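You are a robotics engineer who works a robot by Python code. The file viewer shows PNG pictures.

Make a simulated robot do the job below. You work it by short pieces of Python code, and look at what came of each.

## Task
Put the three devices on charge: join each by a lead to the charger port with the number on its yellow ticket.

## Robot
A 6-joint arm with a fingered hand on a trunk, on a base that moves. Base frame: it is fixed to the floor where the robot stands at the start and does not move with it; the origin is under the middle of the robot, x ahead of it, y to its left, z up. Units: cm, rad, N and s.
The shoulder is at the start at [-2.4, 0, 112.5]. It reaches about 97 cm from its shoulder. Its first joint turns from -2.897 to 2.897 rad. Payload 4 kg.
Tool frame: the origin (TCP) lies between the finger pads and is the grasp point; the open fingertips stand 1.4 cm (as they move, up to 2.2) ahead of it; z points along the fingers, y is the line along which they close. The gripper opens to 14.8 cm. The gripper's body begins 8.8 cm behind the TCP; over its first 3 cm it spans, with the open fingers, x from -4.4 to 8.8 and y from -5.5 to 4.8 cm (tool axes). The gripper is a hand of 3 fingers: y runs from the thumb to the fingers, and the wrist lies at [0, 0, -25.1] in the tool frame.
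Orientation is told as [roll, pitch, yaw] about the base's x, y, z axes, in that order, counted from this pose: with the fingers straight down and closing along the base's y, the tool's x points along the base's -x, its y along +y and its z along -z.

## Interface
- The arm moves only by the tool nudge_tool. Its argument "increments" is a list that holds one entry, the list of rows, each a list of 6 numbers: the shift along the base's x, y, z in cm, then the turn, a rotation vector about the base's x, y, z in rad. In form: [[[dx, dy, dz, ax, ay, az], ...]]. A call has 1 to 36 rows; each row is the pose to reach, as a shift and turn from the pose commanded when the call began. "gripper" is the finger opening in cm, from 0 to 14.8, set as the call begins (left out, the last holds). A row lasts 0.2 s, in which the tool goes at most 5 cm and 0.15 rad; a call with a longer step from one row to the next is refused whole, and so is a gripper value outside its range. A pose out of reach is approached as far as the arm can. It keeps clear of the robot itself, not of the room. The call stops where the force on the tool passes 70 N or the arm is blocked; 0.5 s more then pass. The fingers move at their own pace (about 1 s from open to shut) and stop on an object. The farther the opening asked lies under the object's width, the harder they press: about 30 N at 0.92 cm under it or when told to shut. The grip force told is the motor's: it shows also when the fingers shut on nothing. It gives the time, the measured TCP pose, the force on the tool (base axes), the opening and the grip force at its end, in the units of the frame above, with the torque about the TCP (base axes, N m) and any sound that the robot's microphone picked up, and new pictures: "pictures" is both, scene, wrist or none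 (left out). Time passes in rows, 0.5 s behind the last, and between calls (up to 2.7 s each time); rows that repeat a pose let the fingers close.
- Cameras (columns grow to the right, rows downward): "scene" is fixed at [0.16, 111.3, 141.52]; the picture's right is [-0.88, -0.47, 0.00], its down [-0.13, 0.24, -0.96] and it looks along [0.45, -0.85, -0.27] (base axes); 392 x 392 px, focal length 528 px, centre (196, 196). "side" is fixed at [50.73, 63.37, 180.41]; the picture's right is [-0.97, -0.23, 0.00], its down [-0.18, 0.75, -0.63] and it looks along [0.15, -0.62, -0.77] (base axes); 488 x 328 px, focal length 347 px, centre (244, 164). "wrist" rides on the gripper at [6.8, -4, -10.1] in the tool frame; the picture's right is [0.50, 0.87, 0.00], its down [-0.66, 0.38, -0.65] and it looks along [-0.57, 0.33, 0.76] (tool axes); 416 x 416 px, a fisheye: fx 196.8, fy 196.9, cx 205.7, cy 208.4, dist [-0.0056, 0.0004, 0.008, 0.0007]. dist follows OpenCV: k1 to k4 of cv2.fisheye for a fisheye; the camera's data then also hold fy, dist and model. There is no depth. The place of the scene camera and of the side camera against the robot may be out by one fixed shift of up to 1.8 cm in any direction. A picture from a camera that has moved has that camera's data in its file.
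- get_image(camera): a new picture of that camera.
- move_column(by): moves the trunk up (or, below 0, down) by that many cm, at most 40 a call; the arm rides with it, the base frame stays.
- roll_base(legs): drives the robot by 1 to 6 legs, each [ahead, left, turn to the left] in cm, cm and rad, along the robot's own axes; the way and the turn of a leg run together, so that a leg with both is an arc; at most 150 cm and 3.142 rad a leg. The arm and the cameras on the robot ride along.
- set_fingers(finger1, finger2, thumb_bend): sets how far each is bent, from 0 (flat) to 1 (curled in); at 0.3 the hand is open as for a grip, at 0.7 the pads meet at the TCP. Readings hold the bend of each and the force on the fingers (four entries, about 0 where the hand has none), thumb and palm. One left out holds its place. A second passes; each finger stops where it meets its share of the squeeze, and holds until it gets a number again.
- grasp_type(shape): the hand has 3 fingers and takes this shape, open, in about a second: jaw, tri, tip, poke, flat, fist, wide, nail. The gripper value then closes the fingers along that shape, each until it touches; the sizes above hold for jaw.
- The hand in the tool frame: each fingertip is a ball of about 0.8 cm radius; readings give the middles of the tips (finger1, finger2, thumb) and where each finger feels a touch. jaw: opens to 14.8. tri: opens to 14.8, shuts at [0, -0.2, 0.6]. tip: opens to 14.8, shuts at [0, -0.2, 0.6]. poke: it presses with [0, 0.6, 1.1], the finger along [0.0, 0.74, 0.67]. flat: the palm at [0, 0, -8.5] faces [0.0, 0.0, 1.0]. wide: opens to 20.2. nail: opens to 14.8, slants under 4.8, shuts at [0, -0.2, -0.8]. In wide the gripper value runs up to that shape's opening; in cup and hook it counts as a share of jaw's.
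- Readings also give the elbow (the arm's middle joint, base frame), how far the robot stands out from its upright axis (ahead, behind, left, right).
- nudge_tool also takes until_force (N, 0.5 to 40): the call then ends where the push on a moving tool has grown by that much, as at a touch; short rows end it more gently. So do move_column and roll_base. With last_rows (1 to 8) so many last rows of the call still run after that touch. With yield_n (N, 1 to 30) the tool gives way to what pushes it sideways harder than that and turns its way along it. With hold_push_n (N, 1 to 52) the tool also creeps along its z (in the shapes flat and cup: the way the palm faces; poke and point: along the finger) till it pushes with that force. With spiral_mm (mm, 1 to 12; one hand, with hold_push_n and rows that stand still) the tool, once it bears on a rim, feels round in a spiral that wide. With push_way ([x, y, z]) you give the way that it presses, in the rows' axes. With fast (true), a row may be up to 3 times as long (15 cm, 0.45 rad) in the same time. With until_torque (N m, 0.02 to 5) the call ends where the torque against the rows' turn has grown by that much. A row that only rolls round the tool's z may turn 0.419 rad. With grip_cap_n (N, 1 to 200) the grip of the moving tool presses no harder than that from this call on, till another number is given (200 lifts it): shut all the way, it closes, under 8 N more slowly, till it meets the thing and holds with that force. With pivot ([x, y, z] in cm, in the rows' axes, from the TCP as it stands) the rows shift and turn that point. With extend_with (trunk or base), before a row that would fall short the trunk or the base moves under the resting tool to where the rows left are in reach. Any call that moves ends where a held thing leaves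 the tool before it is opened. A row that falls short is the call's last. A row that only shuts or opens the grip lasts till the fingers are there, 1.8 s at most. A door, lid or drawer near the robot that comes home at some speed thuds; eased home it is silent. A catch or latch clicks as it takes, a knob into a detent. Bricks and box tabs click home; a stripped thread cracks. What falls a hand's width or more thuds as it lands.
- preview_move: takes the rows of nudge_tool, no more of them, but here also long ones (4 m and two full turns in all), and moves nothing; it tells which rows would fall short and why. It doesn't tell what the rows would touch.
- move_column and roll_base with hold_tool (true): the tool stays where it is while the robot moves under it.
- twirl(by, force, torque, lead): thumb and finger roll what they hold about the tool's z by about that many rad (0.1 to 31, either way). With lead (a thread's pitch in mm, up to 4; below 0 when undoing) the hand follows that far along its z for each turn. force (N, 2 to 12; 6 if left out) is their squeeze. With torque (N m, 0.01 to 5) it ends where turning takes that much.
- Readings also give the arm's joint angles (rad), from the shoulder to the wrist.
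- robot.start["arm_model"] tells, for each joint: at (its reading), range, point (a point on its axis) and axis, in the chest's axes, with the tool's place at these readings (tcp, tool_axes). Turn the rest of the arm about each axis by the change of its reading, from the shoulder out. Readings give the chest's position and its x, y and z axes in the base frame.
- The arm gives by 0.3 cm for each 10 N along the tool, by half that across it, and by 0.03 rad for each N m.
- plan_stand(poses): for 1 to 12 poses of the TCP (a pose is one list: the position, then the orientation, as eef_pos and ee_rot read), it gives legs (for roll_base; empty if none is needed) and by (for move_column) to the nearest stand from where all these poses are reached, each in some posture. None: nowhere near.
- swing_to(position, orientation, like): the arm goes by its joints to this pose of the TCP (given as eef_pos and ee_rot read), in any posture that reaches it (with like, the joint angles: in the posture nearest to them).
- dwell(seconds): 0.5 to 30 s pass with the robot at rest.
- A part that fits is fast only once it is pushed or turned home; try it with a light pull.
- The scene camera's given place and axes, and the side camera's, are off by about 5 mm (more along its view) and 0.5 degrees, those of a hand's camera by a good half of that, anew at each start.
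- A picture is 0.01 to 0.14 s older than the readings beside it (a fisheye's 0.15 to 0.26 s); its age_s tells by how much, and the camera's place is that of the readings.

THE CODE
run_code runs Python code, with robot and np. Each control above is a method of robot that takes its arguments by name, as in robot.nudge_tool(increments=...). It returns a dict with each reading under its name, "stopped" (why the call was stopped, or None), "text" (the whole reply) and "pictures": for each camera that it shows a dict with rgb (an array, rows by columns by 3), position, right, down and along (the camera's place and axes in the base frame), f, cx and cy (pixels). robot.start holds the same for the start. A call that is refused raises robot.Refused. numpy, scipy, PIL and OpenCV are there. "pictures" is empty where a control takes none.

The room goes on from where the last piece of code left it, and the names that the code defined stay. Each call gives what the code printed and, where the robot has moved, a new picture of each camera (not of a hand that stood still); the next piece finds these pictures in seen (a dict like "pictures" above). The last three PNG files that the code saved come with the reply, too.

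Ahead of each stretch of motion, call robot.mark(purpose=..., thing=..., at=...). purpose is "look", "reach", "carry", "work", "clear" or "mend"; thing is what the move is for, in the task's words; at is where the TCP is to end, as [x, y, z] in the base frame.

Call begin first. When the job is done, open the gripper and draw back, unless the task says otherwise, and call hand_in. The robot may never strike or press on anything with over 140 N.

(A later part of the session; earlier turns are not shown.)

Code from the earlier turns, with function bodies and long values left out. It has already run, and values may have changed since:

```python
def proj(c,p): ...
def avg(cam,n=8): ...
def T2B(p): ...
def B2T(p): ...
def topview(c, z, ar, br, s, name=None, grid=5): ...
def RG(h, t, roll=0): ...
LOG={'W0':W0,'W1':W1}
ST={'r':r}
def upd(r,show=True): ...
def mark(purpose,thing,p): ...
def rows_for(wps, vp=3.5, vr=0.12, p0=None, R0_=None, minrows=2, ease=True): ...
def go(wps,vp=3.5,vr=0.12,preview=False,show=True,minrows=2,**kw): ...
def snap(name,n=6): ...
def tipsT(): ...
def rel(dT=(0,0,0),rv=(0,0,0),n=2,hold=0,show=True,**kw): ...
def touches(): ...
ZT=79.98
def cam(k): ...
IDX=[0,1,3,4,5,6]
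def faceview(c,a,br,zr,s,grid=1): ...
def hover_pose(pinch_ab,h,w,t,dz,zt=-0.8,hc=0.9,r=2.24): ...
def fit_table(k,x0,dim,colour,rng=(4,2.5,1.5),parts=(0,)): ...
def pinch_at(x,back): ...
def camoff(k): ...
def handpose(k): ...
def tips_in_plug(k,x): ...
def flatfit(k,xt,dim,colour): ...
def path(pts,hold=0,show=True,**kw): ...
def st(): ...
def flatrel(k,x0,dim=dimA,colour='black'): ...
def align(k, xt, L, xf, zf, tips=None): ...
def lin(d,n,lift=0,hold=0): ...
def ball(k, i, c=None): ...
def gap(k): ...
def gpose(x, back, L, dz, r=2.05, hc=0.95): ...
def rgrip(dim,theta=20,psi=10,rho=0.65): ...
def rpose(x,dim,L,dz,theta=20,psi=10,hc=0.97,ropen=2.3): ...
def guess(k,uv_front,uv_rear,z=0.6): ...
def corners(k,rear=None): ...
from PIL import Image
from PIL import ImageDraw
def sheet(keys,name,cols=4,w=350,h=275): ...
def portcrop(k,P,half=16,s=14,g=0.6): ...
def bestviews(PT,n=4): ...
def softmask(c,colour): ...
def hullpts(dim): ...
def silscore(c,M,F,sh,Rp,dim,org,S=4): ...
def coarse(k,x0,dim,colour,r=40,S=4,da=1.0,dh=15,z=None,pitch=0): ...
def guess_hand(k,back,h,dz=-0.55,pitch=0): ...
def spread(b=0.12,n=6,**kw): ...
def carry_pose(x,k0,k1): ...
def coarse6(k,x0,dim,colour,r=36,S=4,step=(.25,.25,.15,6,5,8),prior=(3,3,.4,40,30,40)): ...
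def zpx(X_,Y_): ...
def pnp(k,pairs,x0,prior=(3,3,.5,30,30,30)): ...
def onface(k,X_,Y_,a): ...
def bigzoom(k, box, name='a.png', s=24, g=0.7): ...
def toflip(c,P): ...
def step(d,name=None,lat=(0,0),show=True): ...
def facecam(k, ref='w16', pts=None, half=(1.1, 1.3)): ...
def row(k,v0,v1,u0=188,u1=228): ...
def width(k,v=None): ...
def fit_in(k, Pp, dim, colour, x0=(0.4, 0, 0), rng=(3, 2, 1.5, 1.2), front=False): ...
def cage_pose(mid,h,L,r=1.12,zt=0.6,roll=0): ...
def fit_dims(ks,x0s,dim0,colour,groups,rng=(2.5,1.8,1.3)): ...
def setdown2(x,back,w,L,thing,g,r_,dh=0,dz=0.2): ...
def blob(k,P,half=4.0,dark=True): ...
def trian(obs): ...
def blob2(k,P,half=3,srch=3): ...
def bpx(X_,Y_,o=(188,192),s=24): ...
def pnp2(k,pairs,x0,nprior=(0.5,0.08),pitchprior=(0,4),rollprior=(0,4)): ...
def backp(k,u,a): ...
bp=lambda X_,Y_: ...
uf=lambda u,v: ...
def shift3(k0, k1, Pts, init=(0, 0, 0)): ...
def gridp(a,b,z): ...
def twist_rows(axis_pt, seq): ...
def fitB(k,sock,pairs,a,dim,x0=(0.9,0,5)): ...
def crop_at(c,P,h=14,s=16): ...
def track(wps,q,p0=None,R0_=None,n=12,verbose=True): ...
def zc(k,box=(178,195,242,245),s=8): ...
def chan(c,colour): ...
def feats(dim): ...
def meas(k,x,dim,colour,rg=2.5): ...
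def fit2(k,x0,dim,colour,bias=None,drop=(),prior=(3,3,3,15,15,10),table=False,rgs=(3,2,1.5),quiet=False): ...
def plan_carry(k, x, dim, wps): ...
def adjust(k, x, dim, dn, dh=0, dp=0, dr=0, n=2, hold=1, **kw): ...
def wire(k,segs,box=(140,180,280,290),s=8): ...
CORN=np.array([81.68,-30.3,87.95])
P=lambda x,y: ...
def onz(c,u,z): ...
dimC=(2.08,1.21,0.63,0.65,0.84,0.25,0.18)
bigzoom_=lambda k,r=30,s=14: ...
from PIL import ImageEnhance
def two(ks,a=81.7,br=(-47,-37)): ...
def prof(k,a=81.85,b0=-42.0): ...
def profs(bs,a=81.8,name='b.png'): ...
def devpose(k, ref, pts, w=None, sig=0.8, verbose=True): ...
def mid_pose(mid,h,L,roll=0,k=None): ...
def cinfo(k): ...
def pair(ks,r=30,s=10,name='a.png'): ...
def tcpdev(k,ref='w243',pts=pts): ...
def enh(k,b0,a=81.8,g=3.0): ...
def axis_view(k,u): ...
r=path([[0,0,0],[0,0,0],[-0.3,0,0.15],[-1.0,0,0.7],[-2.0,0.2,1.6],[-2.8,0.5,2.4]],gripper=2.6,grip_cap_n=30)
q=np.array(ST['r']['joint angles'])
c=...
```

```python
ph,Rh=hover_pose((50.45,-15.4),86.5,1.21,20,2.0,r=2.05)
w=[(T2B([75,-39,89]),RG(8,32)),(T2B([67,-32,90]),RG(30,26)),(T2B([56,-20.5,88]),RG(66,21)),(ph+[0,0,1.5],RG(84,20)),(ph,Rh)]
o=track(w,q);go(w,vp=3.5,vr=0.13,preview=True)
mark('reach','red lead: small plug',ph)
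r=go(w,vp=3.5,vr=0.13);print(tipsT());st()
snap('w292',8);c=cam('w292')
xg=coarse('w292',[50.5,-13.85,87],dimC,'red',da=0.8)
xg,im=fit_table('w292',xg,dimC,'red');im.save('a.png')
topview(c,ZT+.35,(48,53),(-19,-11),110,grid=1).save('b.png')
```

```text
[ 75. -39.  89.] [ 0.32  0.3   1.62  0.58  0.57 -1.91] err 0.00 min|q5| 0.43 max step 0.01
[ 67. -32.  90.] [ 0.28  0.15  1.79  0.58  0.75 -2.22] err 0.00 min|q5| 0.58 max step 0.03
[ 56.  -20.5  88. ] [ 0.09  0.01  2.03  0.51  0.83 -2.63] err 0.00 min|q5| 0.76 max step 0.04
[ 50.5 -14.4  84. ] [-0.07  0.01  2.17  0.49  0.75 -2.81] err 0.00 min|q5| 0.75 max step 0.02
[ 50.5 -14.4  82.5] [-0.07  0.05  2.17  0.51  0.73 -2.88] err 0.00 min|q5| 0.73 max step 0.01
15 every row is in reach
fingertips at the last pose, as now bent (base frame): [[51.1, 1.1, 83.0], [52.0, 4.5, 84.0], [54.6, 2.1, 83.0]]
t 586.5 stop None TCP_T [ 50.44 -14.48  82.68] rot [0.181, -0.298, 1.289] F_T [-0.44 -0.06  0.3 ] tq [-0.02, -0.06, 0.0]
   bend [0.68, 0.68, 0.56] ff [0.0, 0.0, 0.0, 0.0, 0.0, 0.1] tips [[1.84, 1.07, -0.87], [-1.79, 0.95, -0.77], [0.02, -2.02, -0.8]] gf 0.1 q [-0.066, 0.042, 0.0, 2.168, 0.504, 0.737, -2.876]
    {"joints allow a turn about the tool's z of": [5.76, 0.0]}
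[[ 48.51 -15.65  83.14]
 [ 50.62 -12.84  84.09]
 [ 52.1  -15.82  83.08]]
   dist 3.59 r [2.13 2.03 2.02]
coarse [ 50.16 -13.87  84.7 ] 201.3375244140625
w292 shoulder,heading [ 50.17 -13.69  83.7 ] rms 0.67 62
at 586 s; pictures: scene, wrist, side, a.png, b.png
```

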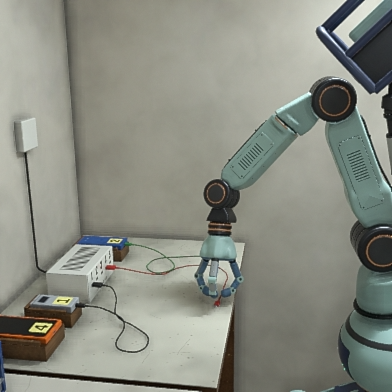

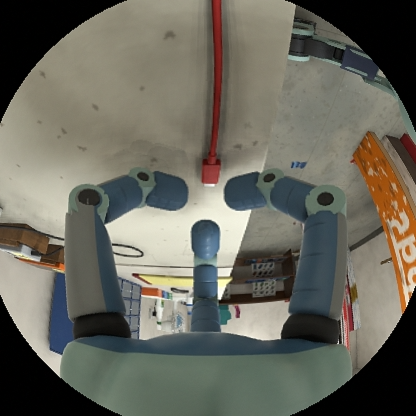

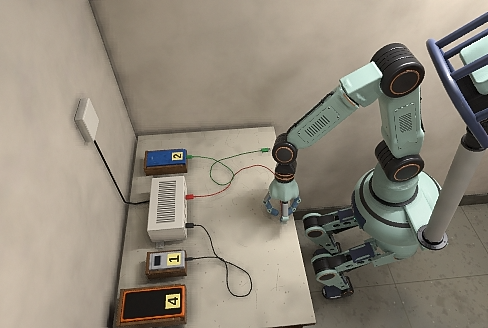

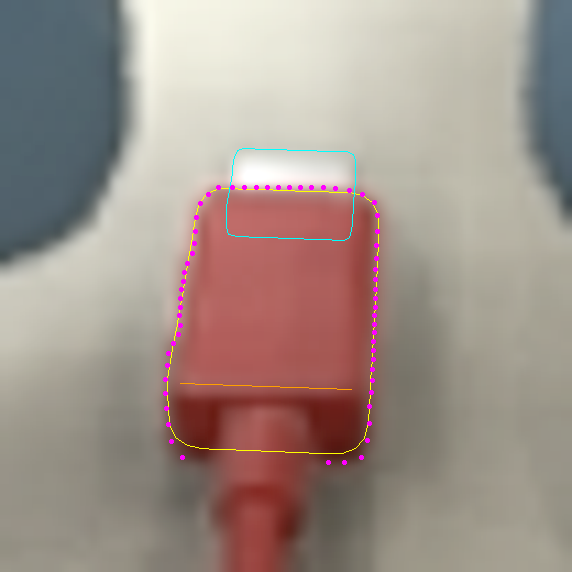

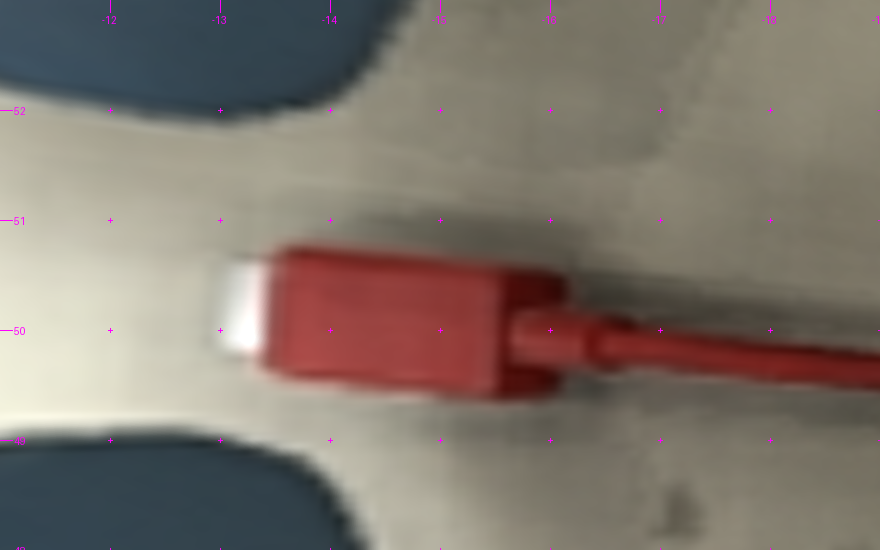

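```python
ph,Rh=hover_pose(pinch_at(xg,1.55),xg[2],1.21,21,0.35,r=2.05)
o=track([(ph,Rh)],np.array(ST['r']['joint angles']))
p0,R0h=handpose('w292');mark('reach','red lead: small plug',ph)
rows=rows_for([(ph,Rh)],1.0,0.05,p0=p0,R0_=R0h);r=upd(robot.nudge_tool(increments=[rows]));print(tipsT())
snap('w293',6)
xg2,im=fit_table('w293',xg,dimC,'red');im.save('a.png')
print(tips_in_plug('w293',[xg2[0],xg2[1],ZT+.315,xg2[2],0,0]));pair(['w234','w251','w293'],r=25,s=9,name='b.png')
```

```text
[ 50.1 -14.2  80.9] [-0.06  0.06  2.21  0.58  0.67 -2.91] err 0.00 min|q5| 0.67 max step 0.01
t 587.8 stop None TCP_T [ 50.33 -14.16  80.81] rot [0.196, -0.317, 1.239] F_T [-0.35 -0.41  0.2 ] tq [0.0, 0.05, -0.01]
   bend [0.68, 0.68, 0.56] ff [0.1, 0.1, 0.1, 0.0, 0.0, 0.0] tips [[1.84, 1.07, -0.87], [-1.79, 0.95, -0.77], [0.02, -2.02, -0.8]] gf 0.0 q [-0.063, 0.07, 0.0, 2.204, 0.585, 0.677, -2.92]
    {"joints allow a turn about the tool's z of": [5.934, 0.0]}
[[ 48.36 -15.26  81.25]
 [ 50.59 -12.57  82.26]
 [ 51.93 -15.59  81.18]]
w293 shoulder,heading [ 50.23 -13.6   84.78] rms 0.6 61
[[-1.78  1.85  0.98]
 [ 1.1  -0.12  2.  ]
 [-1.79 -1.74  0.91]]
at 588 s; pictures: scene, wrist, side, a.png, b.png
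```

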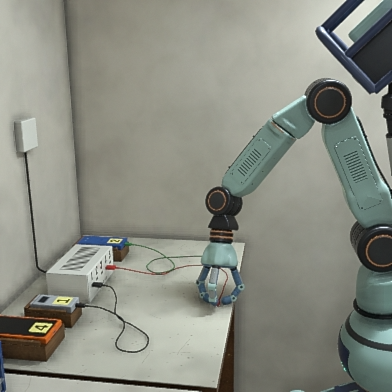

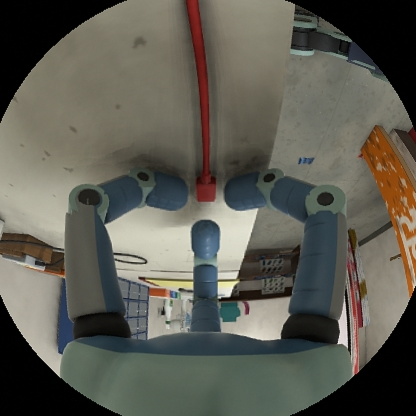

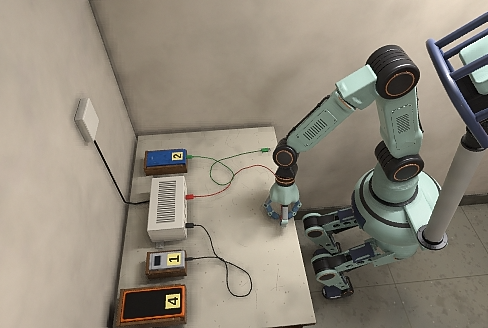

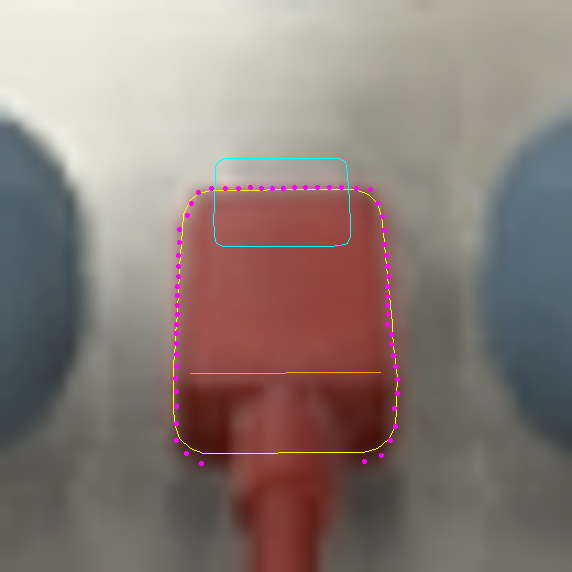

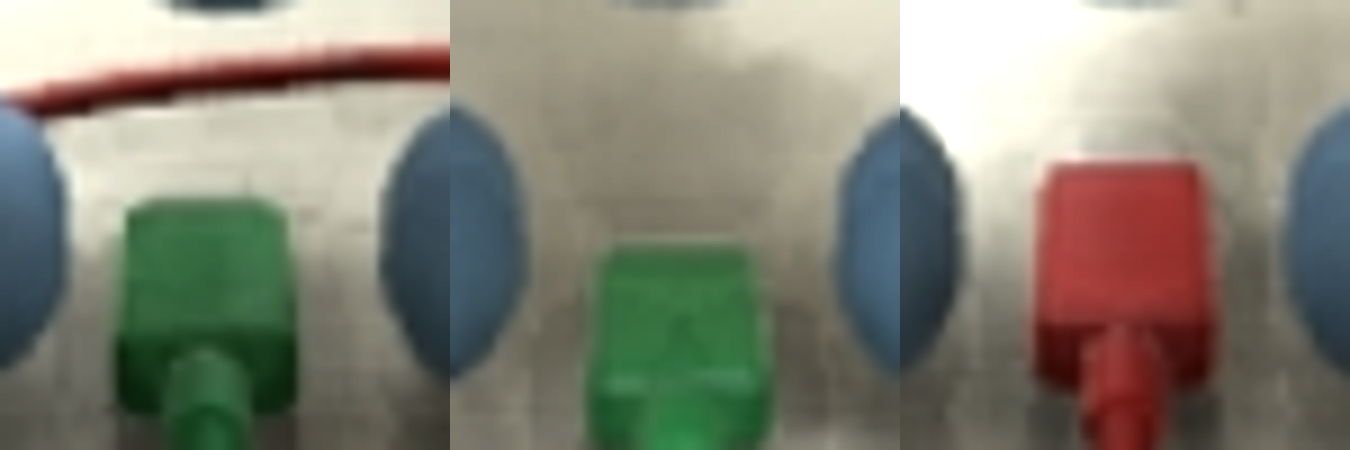

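```python
r=rel((0.03,0.05,-0.15),n=2,hold=1,hold_push_n=3,push_way=[0,0,-1]);print(tipsT(),touches())
if not r['stopped']:
    r=rel(n=8,gripper=0.7,grip_cap_n=5,hold_push_n=3,push_way=[0,0,-1]);print(tipsT(),touches());st()
    snap('w294',6);c=cam('w294')
    xg3,im=fit_table('w294',xg2,dimC,'red');im.save('a.png')
    print(tips_in_plug('w294',[xg3[0],xg3[1],ZT+.315,xg3[2],0,0]))
    pair(['w236','w252','w294'],r=25,s=9,name='b.png')
```

```text
t 588.7 stop None TCP_T [ 50.27 -14.11  80.5 ] rot [0.194, -0.317, 1.241] F_T [0.38 0.19 1.4 ] tq [-0.06, 0.0, 0.0]
   bend [0.68, 0.68, 0.56] ff [0.2, 0.0, 0.0, 0.0, 0.8, 0.0] tips [[1.84, 1.07, -0.87], [-1.79, 0.95, -0.77], [0.02, -2.02, -0.8]] gf 0.0 q [-0.065, 0.077, 0.0, 2.208, 0.592, 0.667, -2.929]
    {'touch': [None, None, [0.47, -2.43, -0.14]], "joints allow a turn about the tool's z of": [5.934, 0.0]}
[[ 48.29 -15.21  80.93]
 [ 50.52 -12.52  81.95]
 [ 51.86 -15.54  80.87]] [None, None, [51.96, -15.86, 80.04]]
t 591.0 stop None TCP_T [ 50.27 -14.1   80.3 ] rot [0.194, -0.317, 1.241] F_T [ 0.47 -0.16  2.9 ] tq [-0.04, -0.05, -0.01]
   bend [0.72, 0.74, 0.59] ff [5.1, 0.1, 0.1, 0.0, 6.3, 0.0] tips [[1.12, 0.86, -0.85], [-0.88, 0.53, -1.15], [-0.05, -1.54, -0.88]] gf 4.8 q [-0.063, 0.08, 0.0, 2.208, 0.593, 0.663, -2.932]
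    {'mean force': [0.37, 0.23, 2.9], 'touch': [[1.01, 0.25, -0.19], None, [0.55, -1.14, -0.18]], "joints allow a turn about the tool's z of": [5.934, 0.0]}
[[ 48.89 -14.77  80.9 ]
 [ 50.31 -13.56  81.74]
 [ 51.52 -15.24  80.85]] [[49.47, -14.79, 80.21], None, [50.87, -15.21, 80.09]]
   dist 2.67 r [1.41 1.03 1.54] n0 [-0.11 -0.61  0.66] n2 [0.6 0.4 0.7]
w294 shoulder,heading [ 50.25 -13.66  81.64] rms 1.66 49
[[-1.37  1.28  0.57]
 [ 0.03  0.05  1.41]
 [-1.46 -1.39  0.52]]
at 591 s; pictures: scene, wrist, side, a.png, b.png
```

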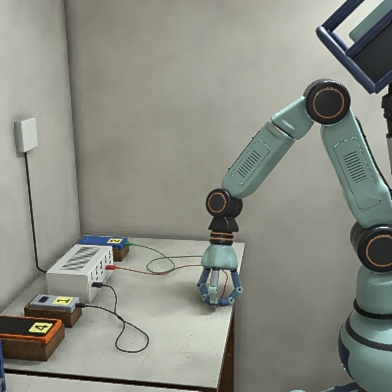

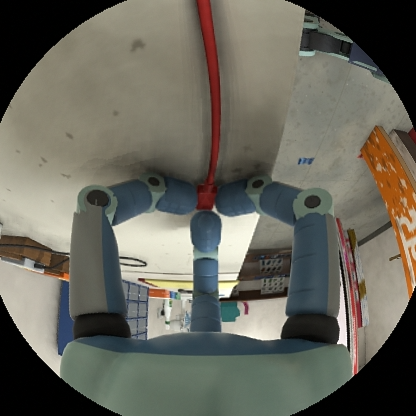

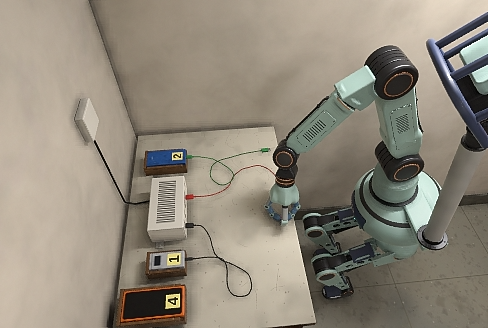

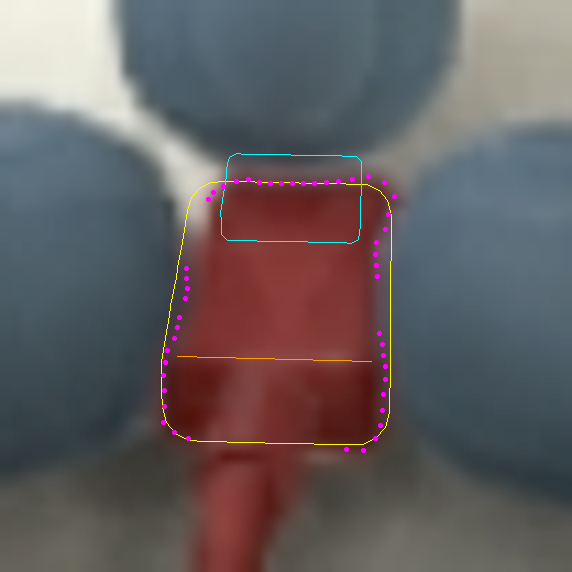

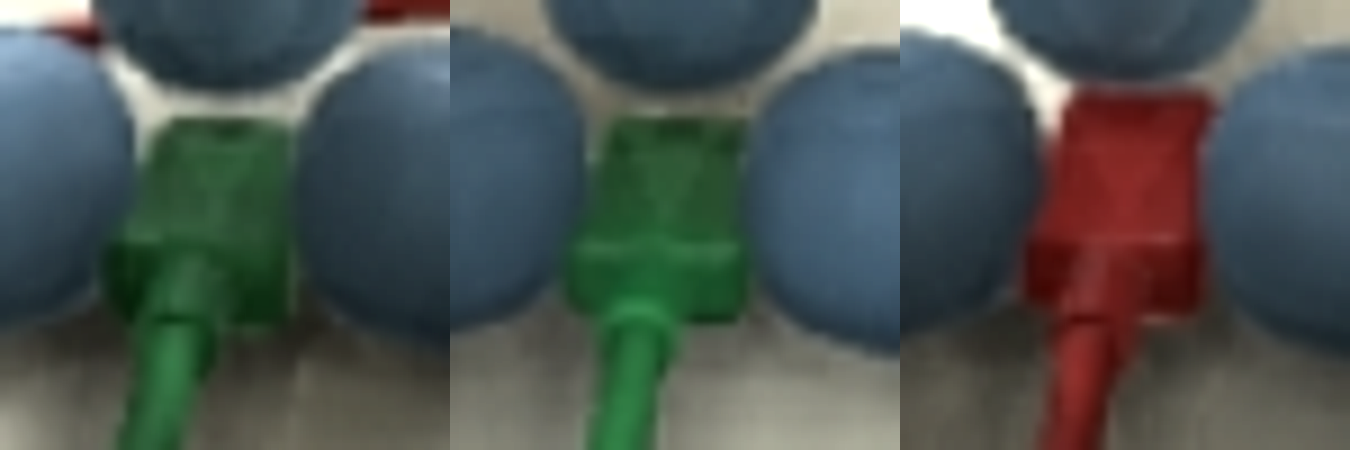

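```python
W=Image.new('RGB',(1400,1200))
W.paste(faceview(cam('w137'),81.68,(-16,-6),(81,89.5),70),(0,0));W.paste(faceview(cam('w127'),81.68,(-16,-6),(81,89.5),70),(700,0))
W.paste(faceview(cam('w223'),81.68,(-35,-25),(81,89.5),70),(0,600));W.paste(faceview(cam('w113'),81.68,(-16,-6),(81,89.5),70),(700,600))
W.save('a.png')
```

```text
at 591 s; pictures: a.png
```

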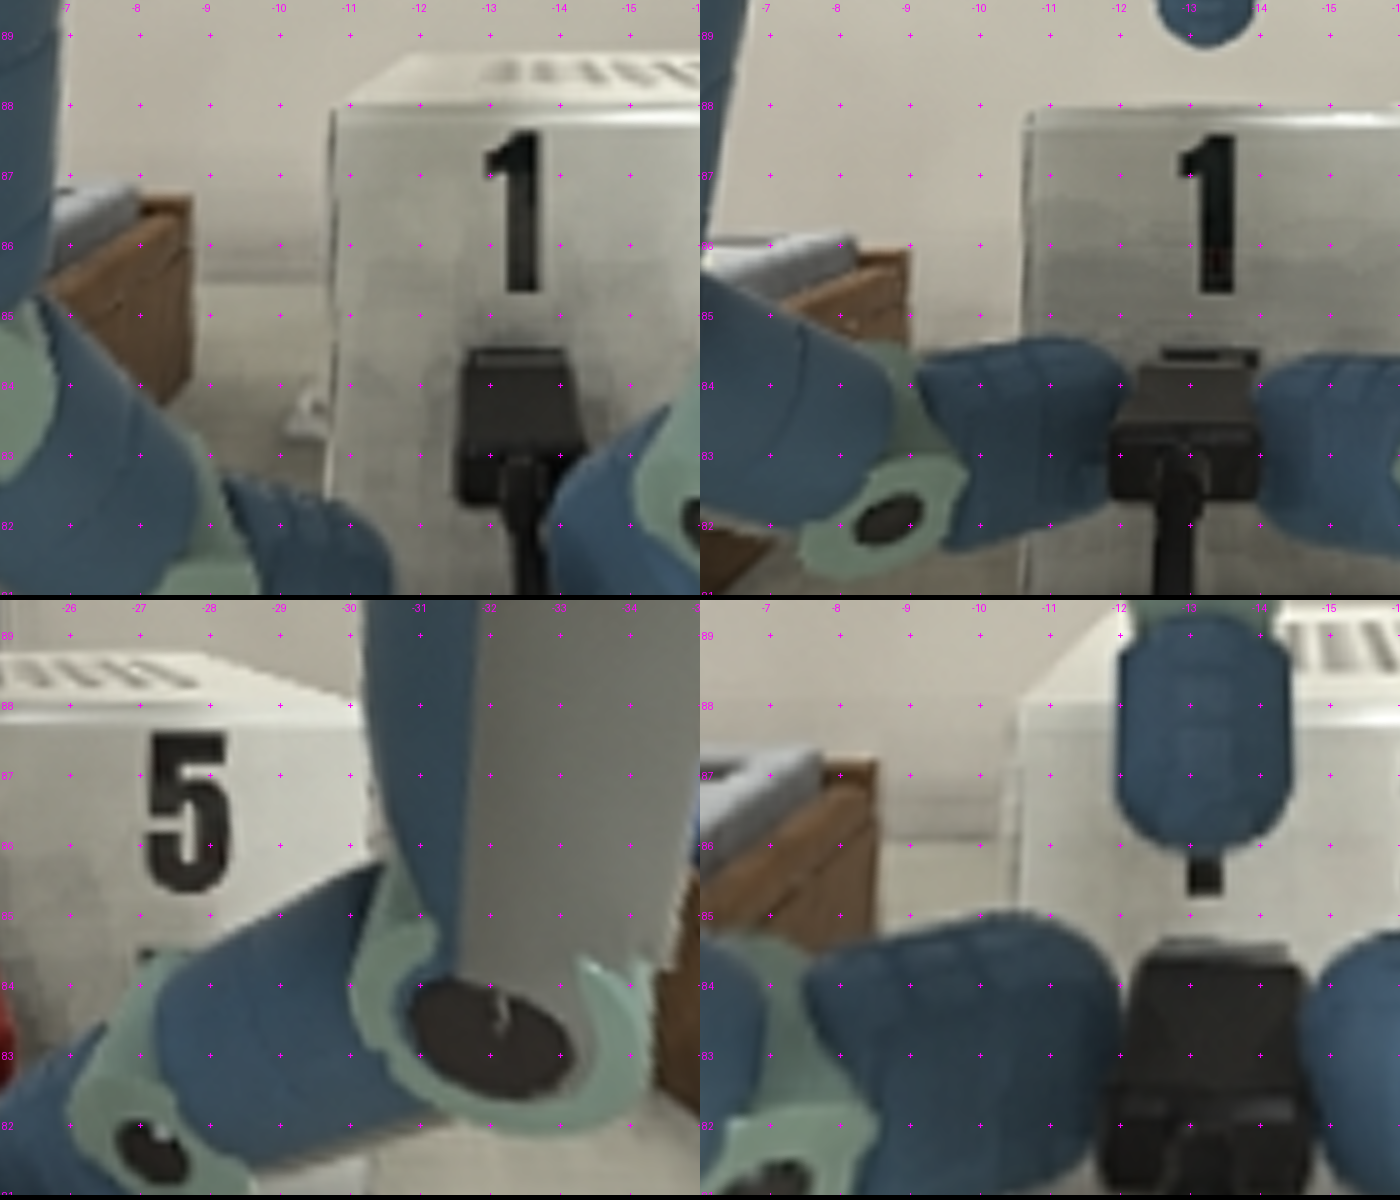

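```python
CORL=np.array([81.68,-10.62,87.95]);uL=np.array([1,-1,0])/2**.5;lL=np.array([1,1,0])/2**.5
m0=(tipsT()[0]+tipsT()[2])/2
wps=[mid_pose(m0+[0,0,2.2],83,21),mid_pose([54,-12,86.5],60,23),mid_pose([63,-8,89],15,26),mid_pose([74.5,-6,90.3],-30,27),mid_pose(CORL+[0,0,1.8],-45,27)]
out=track(wps,np.array(ST['r']['joint angles']));print(len(rows_for(wps,2.2,0.1)))
mark('carry','red lead: small plug, seat it deeper in the pinch',wps[-1][0])
r=go(wps,vp=2.2,vr=0.1);print(tipsT(),touches());st()
snap('w295',8)
def cinfoL(k):
    p,R=handpose(k);t=B2T(p+LOG[k]['tips']@R.T);m=(t[0]+t[2])/2;print(k,m.round(2),'along',((m-CORL)@uL).round(2),'left',((m-CORL)@lL).round(2),'up',(m[2]-CORL[2]).round(2),np.linalg.norm(t[0]-t[2]).round(2))
cinfoL('w295');pair(['w253','w295'],r=50,s=6)
```

```text
[ 50.3 -14.1  82.5] [-0.07  0.03  2.19  0.55  0.7  -2.86] err 0.00 min|q5| 0.67 max step 0.01
[ 54.4 -11.2  86. ] [-0.17 -0.01  2.14  0.5   0.6  -2.33] err 0.00 min|q5| 0.60 max step 0.05
[63.9 -7.7 88.5] [-0.38  0.1   1.92 -0.26  0.47 -0.76] err 0.00 min|q5| 0.44 max step 0.15
[75.3 -6.5 89.8] [-0.47  0.47  1.29 -0.59  0.98  0.2 ] err 0.00 min|q5| 0.50 max step 0.12
[ 82.4 -11.3  89.3] [-0.37  0.72  0.83 -0.54  1.22  0.23] err 0.00 min|q5| 1.00 max step 0.05
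27
t 596.9 stop None TCP_T [ 82.51 -11.23  89.22] rot [0.248, -0.398, -1.029] F_T [ 0.13  0.06 -0.4 ] tq [0.01, 0.03, 0.01]
   bend [0.72, 0.74, 0.59] ff [4.6, 0.1, 0.0, 0.0, 4.8, 0.0] tips [[1.2, 0.75, -0.75], [-0.88, 0.53, -1.15], [0.02, -1.64, -0.88]] gf 5.4 q [-0.367, 0.719, 0.0, 0.826, -0.531, 1.223, 0.227]
    {'touch': [[0.96, 0.2, -0.1], None, [0.36, -0.98, -0.17]], "joints allow a turn about the tool's z of": [2.793, -3.142]}
[[ 82.74  -9.69  89.59]
 [ 82.81 -11.5   90.71]
 [ 80.71 -11.41  89.63]] [[82.48, -10.27, 88.98], None, [81.48, -11.14, 89.01]]
   dist 2.67 r [1.42 1.03 1.64] n0 [-0.24 -0.55  0.65] n2 [0.34 0.66 0.71]
w295 [ 81.7  -10.49  89.61] along -0.08 left 0.11 up 1.66 2.67
at 597 s; pictures: scene, wrist, side, a.png
```

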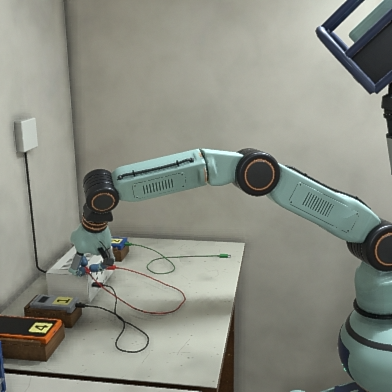

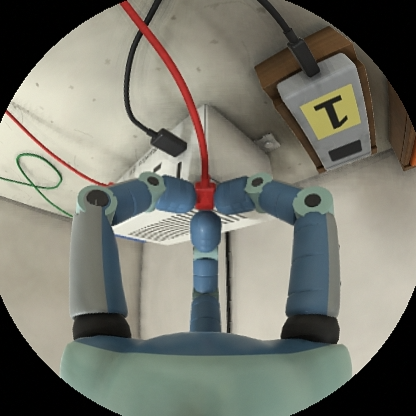

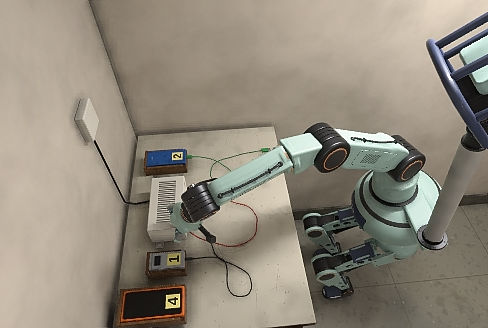

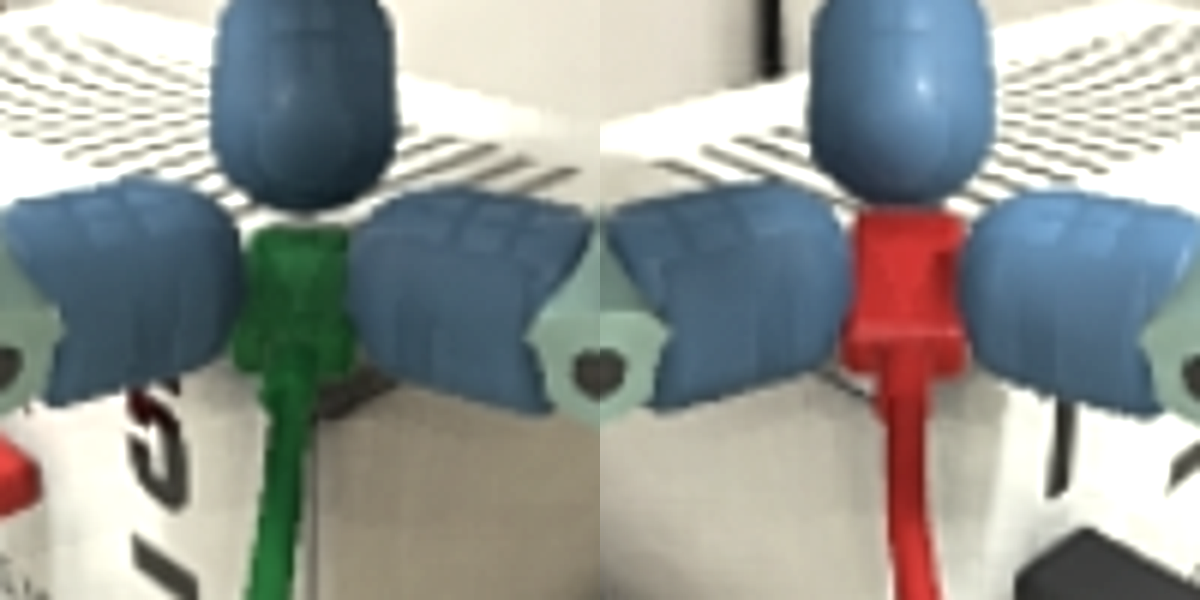

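```python
def edgeov(k,C,sb):
    c=cam(k);s=5;x0,y0=146,90
    im=Image.fromarray(c['rgb'][y0:y0+140,x0:x0+120]).resize((600,700),Image.BICUBIC);d=ImageDraw.Draw(im)
    for P0,P1 in ((C,C+[0,0,-7.97]),(C,C+[8,0,0]),(C,C+[0,8*sb,0]),(C+[0,0,-7.97],C+[8,0,-7.97]),(C+[0,0,-7.97],C+[0,8*sb,-7.97])):
        U=(proj(c,T2B(np.linspace(P0,P1,14)))+.5-[x0,y0])*s
        for u in U:d.ellipse([u[0]-1.5,u[1]-1.5,u[0]+1.5,u[1]+1.5],fill=(255,0,255))
    return im.rotate(180)
W=Image.new('RGB',(1200,700));W.paste(edgeov('w253',CORN,1),(0,0));W.paste(edgeov('w295',CORL,-1),(600,0));W.save('a.png')
```

```text
at 597 s; pictures: a.png
```

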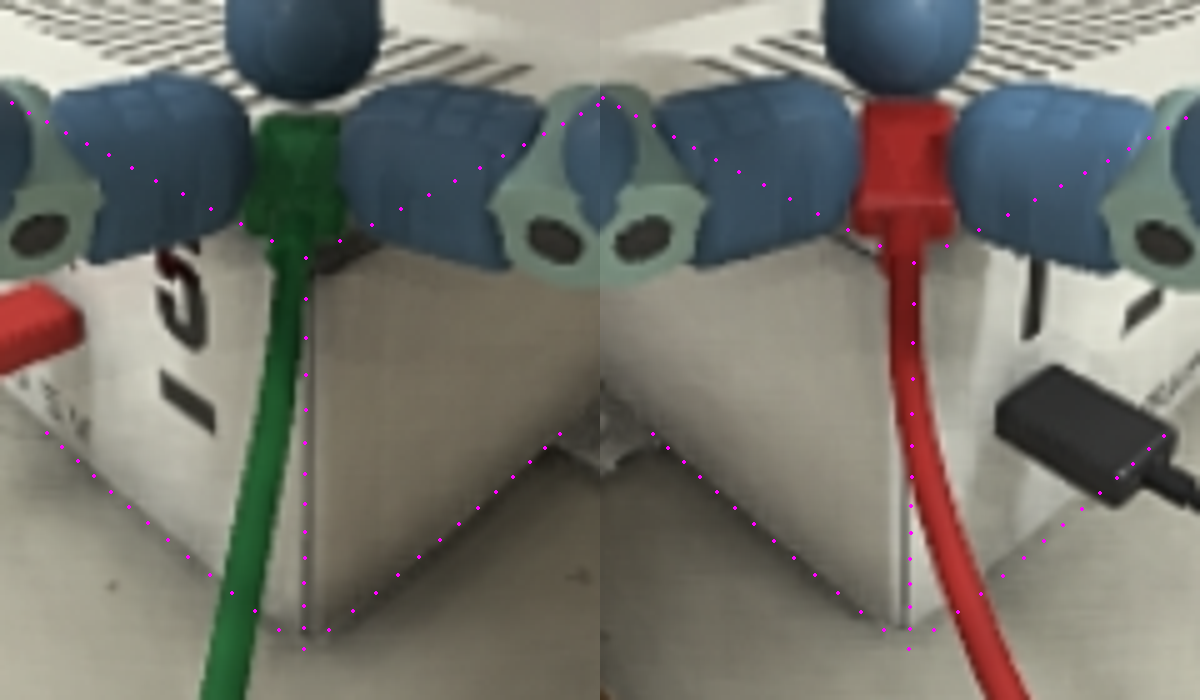

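```python
d=0.12*uL
r=path([[d[0],d[1],z] for z in (-0.35,-0.62,-0.8,-0.95,-1.1,-1.25,-1.4,-1.52)],hold=1);print(tipsT(),touches());st()
snap('w296',6);cinfoL('w296');pair(['w255','w296'])
```

```text
t 598.7 stop None TCP_T [ 82.4  -11.35  88.17] rot [0.253, -0.4, -1.027] F_T [ 1.1 -0.8  8.6] tq [0.03, 0.02, 0.0]
   bend [0.72, 0.74, 0.6] ff [5.0, 4.2, 0.1, 0.1, 5.3, 0.1] tips [[1.15, 0.72, -0.9], [-0.83, 0.65, -1.13], [0.03, -1.33, -0.86]] gf 5.4 q [-0.363, 0.723, 0.0, 0.855, -0.538, 1.19, 0.241]
    {'touch': [[0.97, 0.25, -0.78], [-0.48, 0.23, -0.3], [0.27, -0.87, -0.88]], "joints allow a turn about the tool's z of": [2.618, -3.142]}
[[ 82.55  -9.81  88.69]
 [ 82.8  -11.54  89.65]
 [ 80.88 -11.44  88.62]] [[82.19, -10.15, 88.55], [82.61, -11.61, 88.68], [81.26, -11.08, 88.65]]
   dist 2.34 r [1.36 1.05 1.33] n0 [-0.18 -0.47  0.12] n2 [ 0.24  0.46 -0.02]
w296 [ 81.8  -10.5   88.64] along 0.0 left 0.17 up 0.69 2.34
at 599 s; pictures: scene, wrist, side, a.png
```

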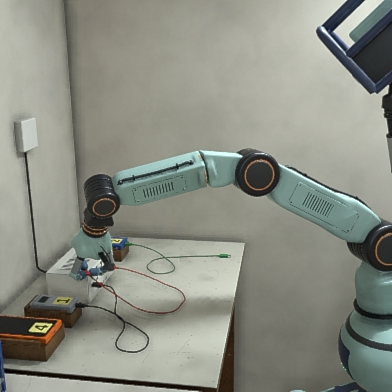

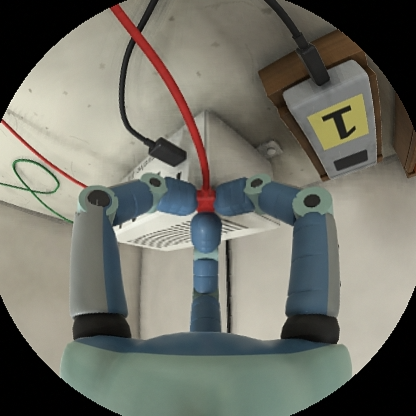

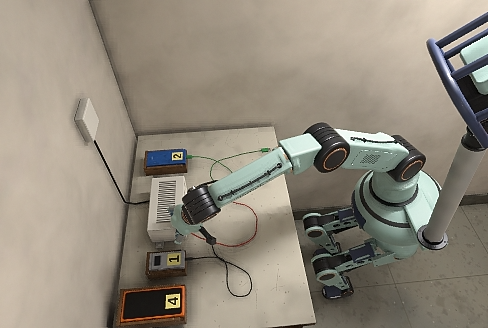

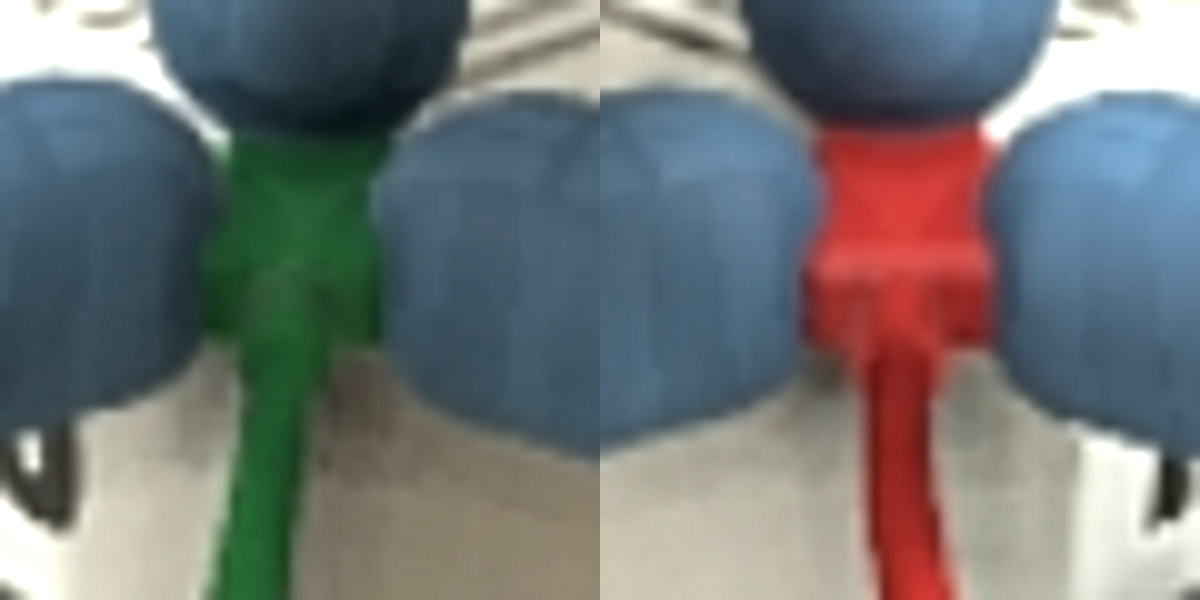

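```python
wps=[mid_pose([81.5,-10.4,89.6],-45,27),mid_pose([79.8,-8,89.8],-38,27),mid_pose([77,-1,89],-22,27),mid_pose([75.8,7,86.8],-5,27),mid_pose([75.8,10,85.0],0,27)]
out=track(wps+[mid_pose([80.6,10,84.4],0,22)],np.array(ST['r']['joint angles']))
go(wps+[mid_pose([80.6,10,84.4],0,22)],vp=2.0,vr=0.09,preview=True)
```

```text
[ 82.2 -11.1  89.1] [-0.37  0.72  0.84 -0.54  1.22  0.24] err 0.00 min|q5| 1.19 max step 0.00
[80.6 -8.6 89.3] [-0.41  0.64  0.98 -0.55  1.13  0.19] err 0.00 min|q5| 1.13 max step 0.01
[77.9 -1.4 88.5] [-0.51  0.58  1.13 -0.56  0.98  0.07] err 0.00 min|q5| 0.98 max step 0.02
[76.8  6.9 86.3] [-0.59  0.63  1.12 -0.52  0.88 -0.14] err 0.00 min|q5| 0.88 max step 0.02
[76.8 10.  84.5] [-0.62  0.69  1.07 -0.51  0.85 -0.2 ] err 0.00 min|q5| 0.85 max step 0.01
[81.5 10.  83.8] [-0.56  0.96  0.53 -0.33  1.15 -0.44] err 0.00 min|q5| 0.87 max step 0.08
17 every row is in reach
fingertips at the last pose, as now bent (base frame): [[72.7, 36.9, 84.0], [74.4, 36.3, 84.8], [73.4, 34.6, 84.0]]
at 599 s; pictures: scene, wrist, side
```

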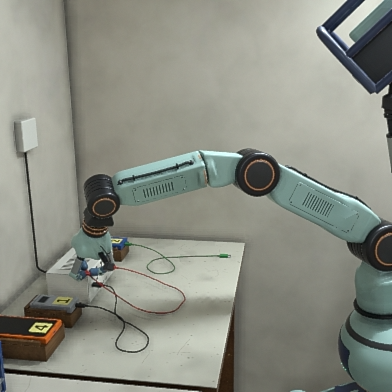

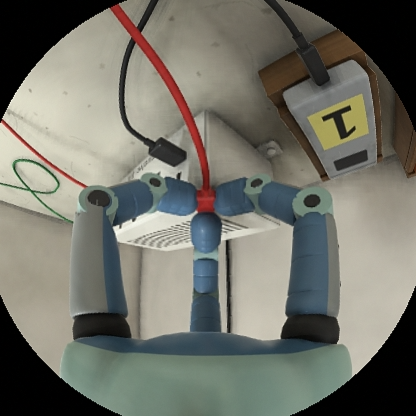

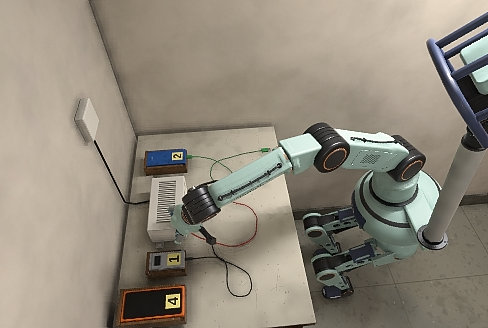

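```python
mark('carry','red lead: small plug to device 4',wps[-1][0])
r=path([[0,0,-0.03],[0,0,0.0],[0,0,0.25],[-0.08,0.08,0.7],[-0.2,0.2,1.3]],hold=0,grip_cap_n=17);print(tipsT(),touches());st()
snap('w297',4)
if not r['stopped'] and r['finger forces'][0]>5:
    r=go(wps[1:],vp=2.0,vr=0.09);print(tipsT(),touches());st()
    snap('w298',6);pair(['w297','w298'])
```

```text
t 600.2 stop None TCP_T [ 82.24 -11.22  89.12] rot [0.248, -0.399, -1.028] F_T [ 0.34 -0.86 -0.8 ] tq [0.0, -0.01, 0.0]
   bend [0.72, 0.74, 0.6] ff [9.3, 2.8, 0.0, 0.1, 8.9, 0.0] tips [[1.27, 0.64, -0.85], [-0.77, 0.48, -1.0], [0.07, -1.46, -0.81]] gf 7.1 q [-0.368, 0.71, 0.0, 0.852, -0.536, 1.21, 0.237]
    {'touch': [[0.89, 0.2, -0.45], [-0.4, 0.12, -0.3], [0.21, -0.9, -0.6]], "joints allow a turn about the tool's z of": [2.618, -3.142]}
[[ 82.32  -9.61  89.53]
 [ 82.52 -11.45  90.42]
 [ 80.62 -11.33  89.49]] [[82.11, -10.21, 89.22], [82.34, -11.45, 89.57], [81.18, -11.1, 89.37]]
   dist 2.42 r [1.42 0.91 1.46] n0 [-0.38 -0.44  0.4 ] n2 [0.14 0.56 0.21]
t 603.3 stop None TCP_T [76.94 10.05 84.45] rot [0.246, -0.409, -0.243] F_T [-0.19  0.07  0.4 ] tq [0.0, -0.07, 0.02]
   bend [0.72, 0.75, 0.6] ff [9.8, 2.7, 0.0, 0.0, 9.8, 0.1] tips [[1.27, 0.64, -0.85], [-0.77, 0.48, -1.0], [0.07, -1.46, -0.81]] gf 9.2 q [-0.618, 0.691, 0.0, 1.07, -0.515, 0.855, -0.197]
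    {'touch': [[0.87, 0.24, -0.53], [-0.4, 0.05, -0.27], [0.2, -0.89, -0.54]], "joints allow a turn about the tool's z of": [3.142, -2.793]}
[[75.86 11.24 84.84]
 [77.29 10.08 85.75]
 [75.87  8.82 84.82]] [[76.14, 10.69, 84.63], [77.15, 9.89, 84.86], [76.15, 9.38, 84.65]]
   dist 2.42 r [1.42 0.91 1.46] n0 [-0.4  -0.4   0.32] n2 [0.13 0.57 0.27]
at 603 s; pictures: scene, wrist, side, a.png
```

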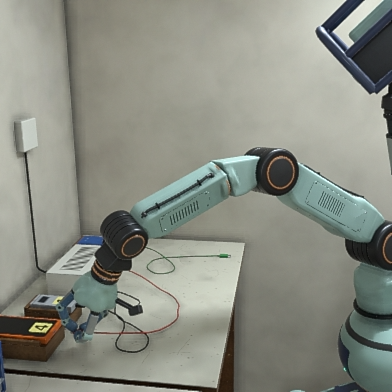

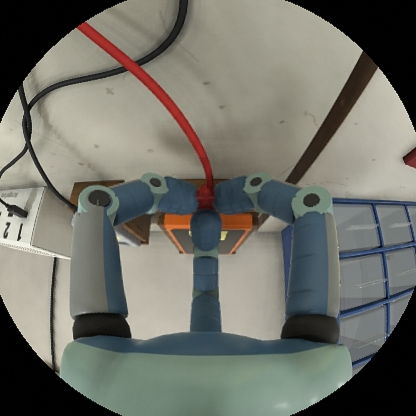

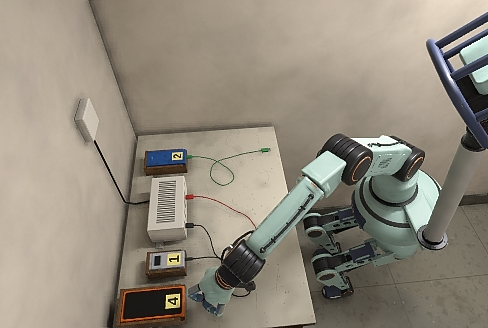

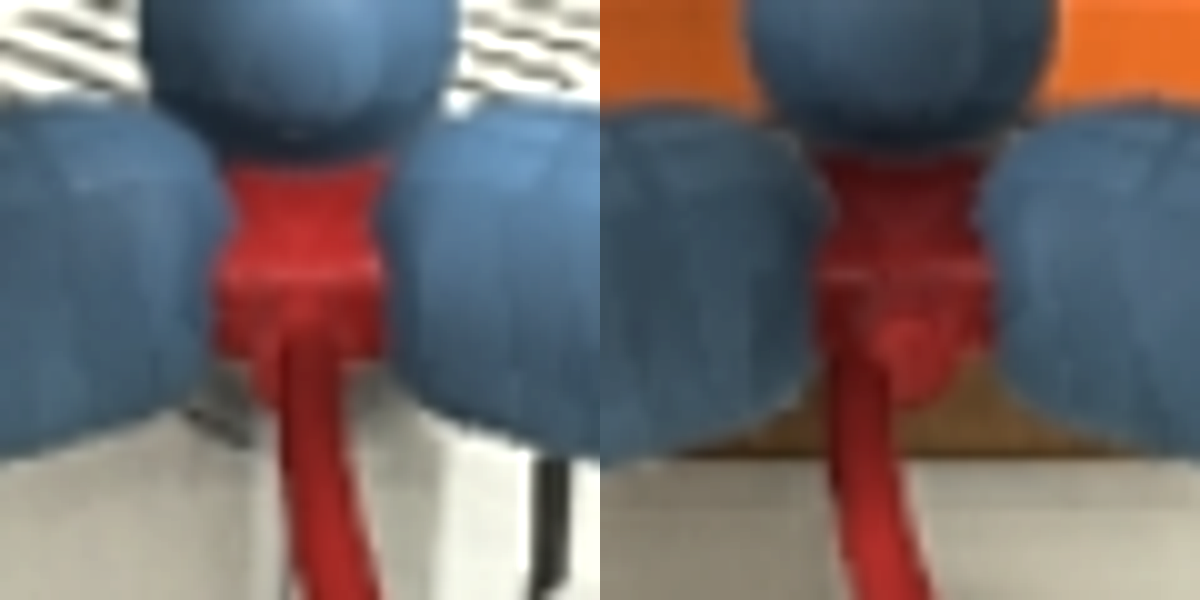

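```python
for i in range(7):
    r=upd(robot.set_fingers(finger2=0.15),show=False);st()
    t=np.array(r['fingertips'])
    if np.hypot(*t[1,:2])>6.4 or r['stopped'] or r['finger forces'][0]<5:break
print(r['stopped'],r['finger forces'],tipsT(),touches())
snap('w299',10);pair(['w258','w299'])
x0=guess_hand('w299',1.65,0,dz=-0.3)
xh,im,nose=fit2('w299',x0,dimC,'red',drop=('tl','tr','rl','rr'),prior=(.15,.2,.2,5,6,5));print(tips_in_plug('w299',xh))
xh_,im_,nose=fit2('w299',x0,dimC,'red',drop=('rl','rr'),prior=(.15,.2,.2,5,6,5));print(tips_in_plug('w299',xh_))
W=Image.new('RGB',(1150,572));W.paste(im,(0,0));W.paste(im_,(576,0));W.save('b.png')
c=cam('w299');faceview(c,81.8,(5,15),(80.5,87),110,grid=.5).save('c.png')
```

```text
dist 2.41 r [1.36 4.21 1.36] n0 [-0.26 -0.53  0.19] n2 [0.22 0.38 0.1 ]
   dist 2.41 r [1.36 6.85 1.36] n0 [-0.3  -0.57  0.01] n2 [0.19 0.45 0.  ]
None [10.3, 0.1, 0.0, 0.0, 10.0, 0.0] [[76.   11.25 85.04]
 [83.17 10.03 87.36]
 [75.92  8.84 84.97]] [[75.98, 10.6, 85.03], None, [75.98, 9.33, 85.0]]
w299 sh [77.31 10.03 84.67] hpr [ 1.63 -0.82  0.29] sd [0.14 0.03 0.05 4.58 0.91 2.76] nose [77.96 10.05 84.66]
   res {'bl': 0.3, 'br': -0.3, 'sl': 0.8, 'sr': -0.8, 'fl': -0.1, 'fr': -0.1}
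[[-1.59  1.32  0.31]
 [ 5.51 -0.08  2.73]
 [-1.73 -1.09  0.25]]
w299 sh [77.68 10.03 84.55] hpr [0.4  4.86 1.23] sd [0.35 0.04 0.13 4.76 1.42 3.55] nose [78.32 10.04 84.61]
   res {'bl': -5.7, 'br': -5.7, 'tl': 4.4, 'tr': 0.8, 'sl': 0.3, 'sr': -0.9, 'fl': 0.4, 'fr': 0.4}
[[-1.93  1.29  0.59]
 [ 5.4   0.07  2.31]
 [-2.03 -1.11  0.58]]
at 606 s; pictures: scene, wrist, side, a.png, b.png, c.png
```

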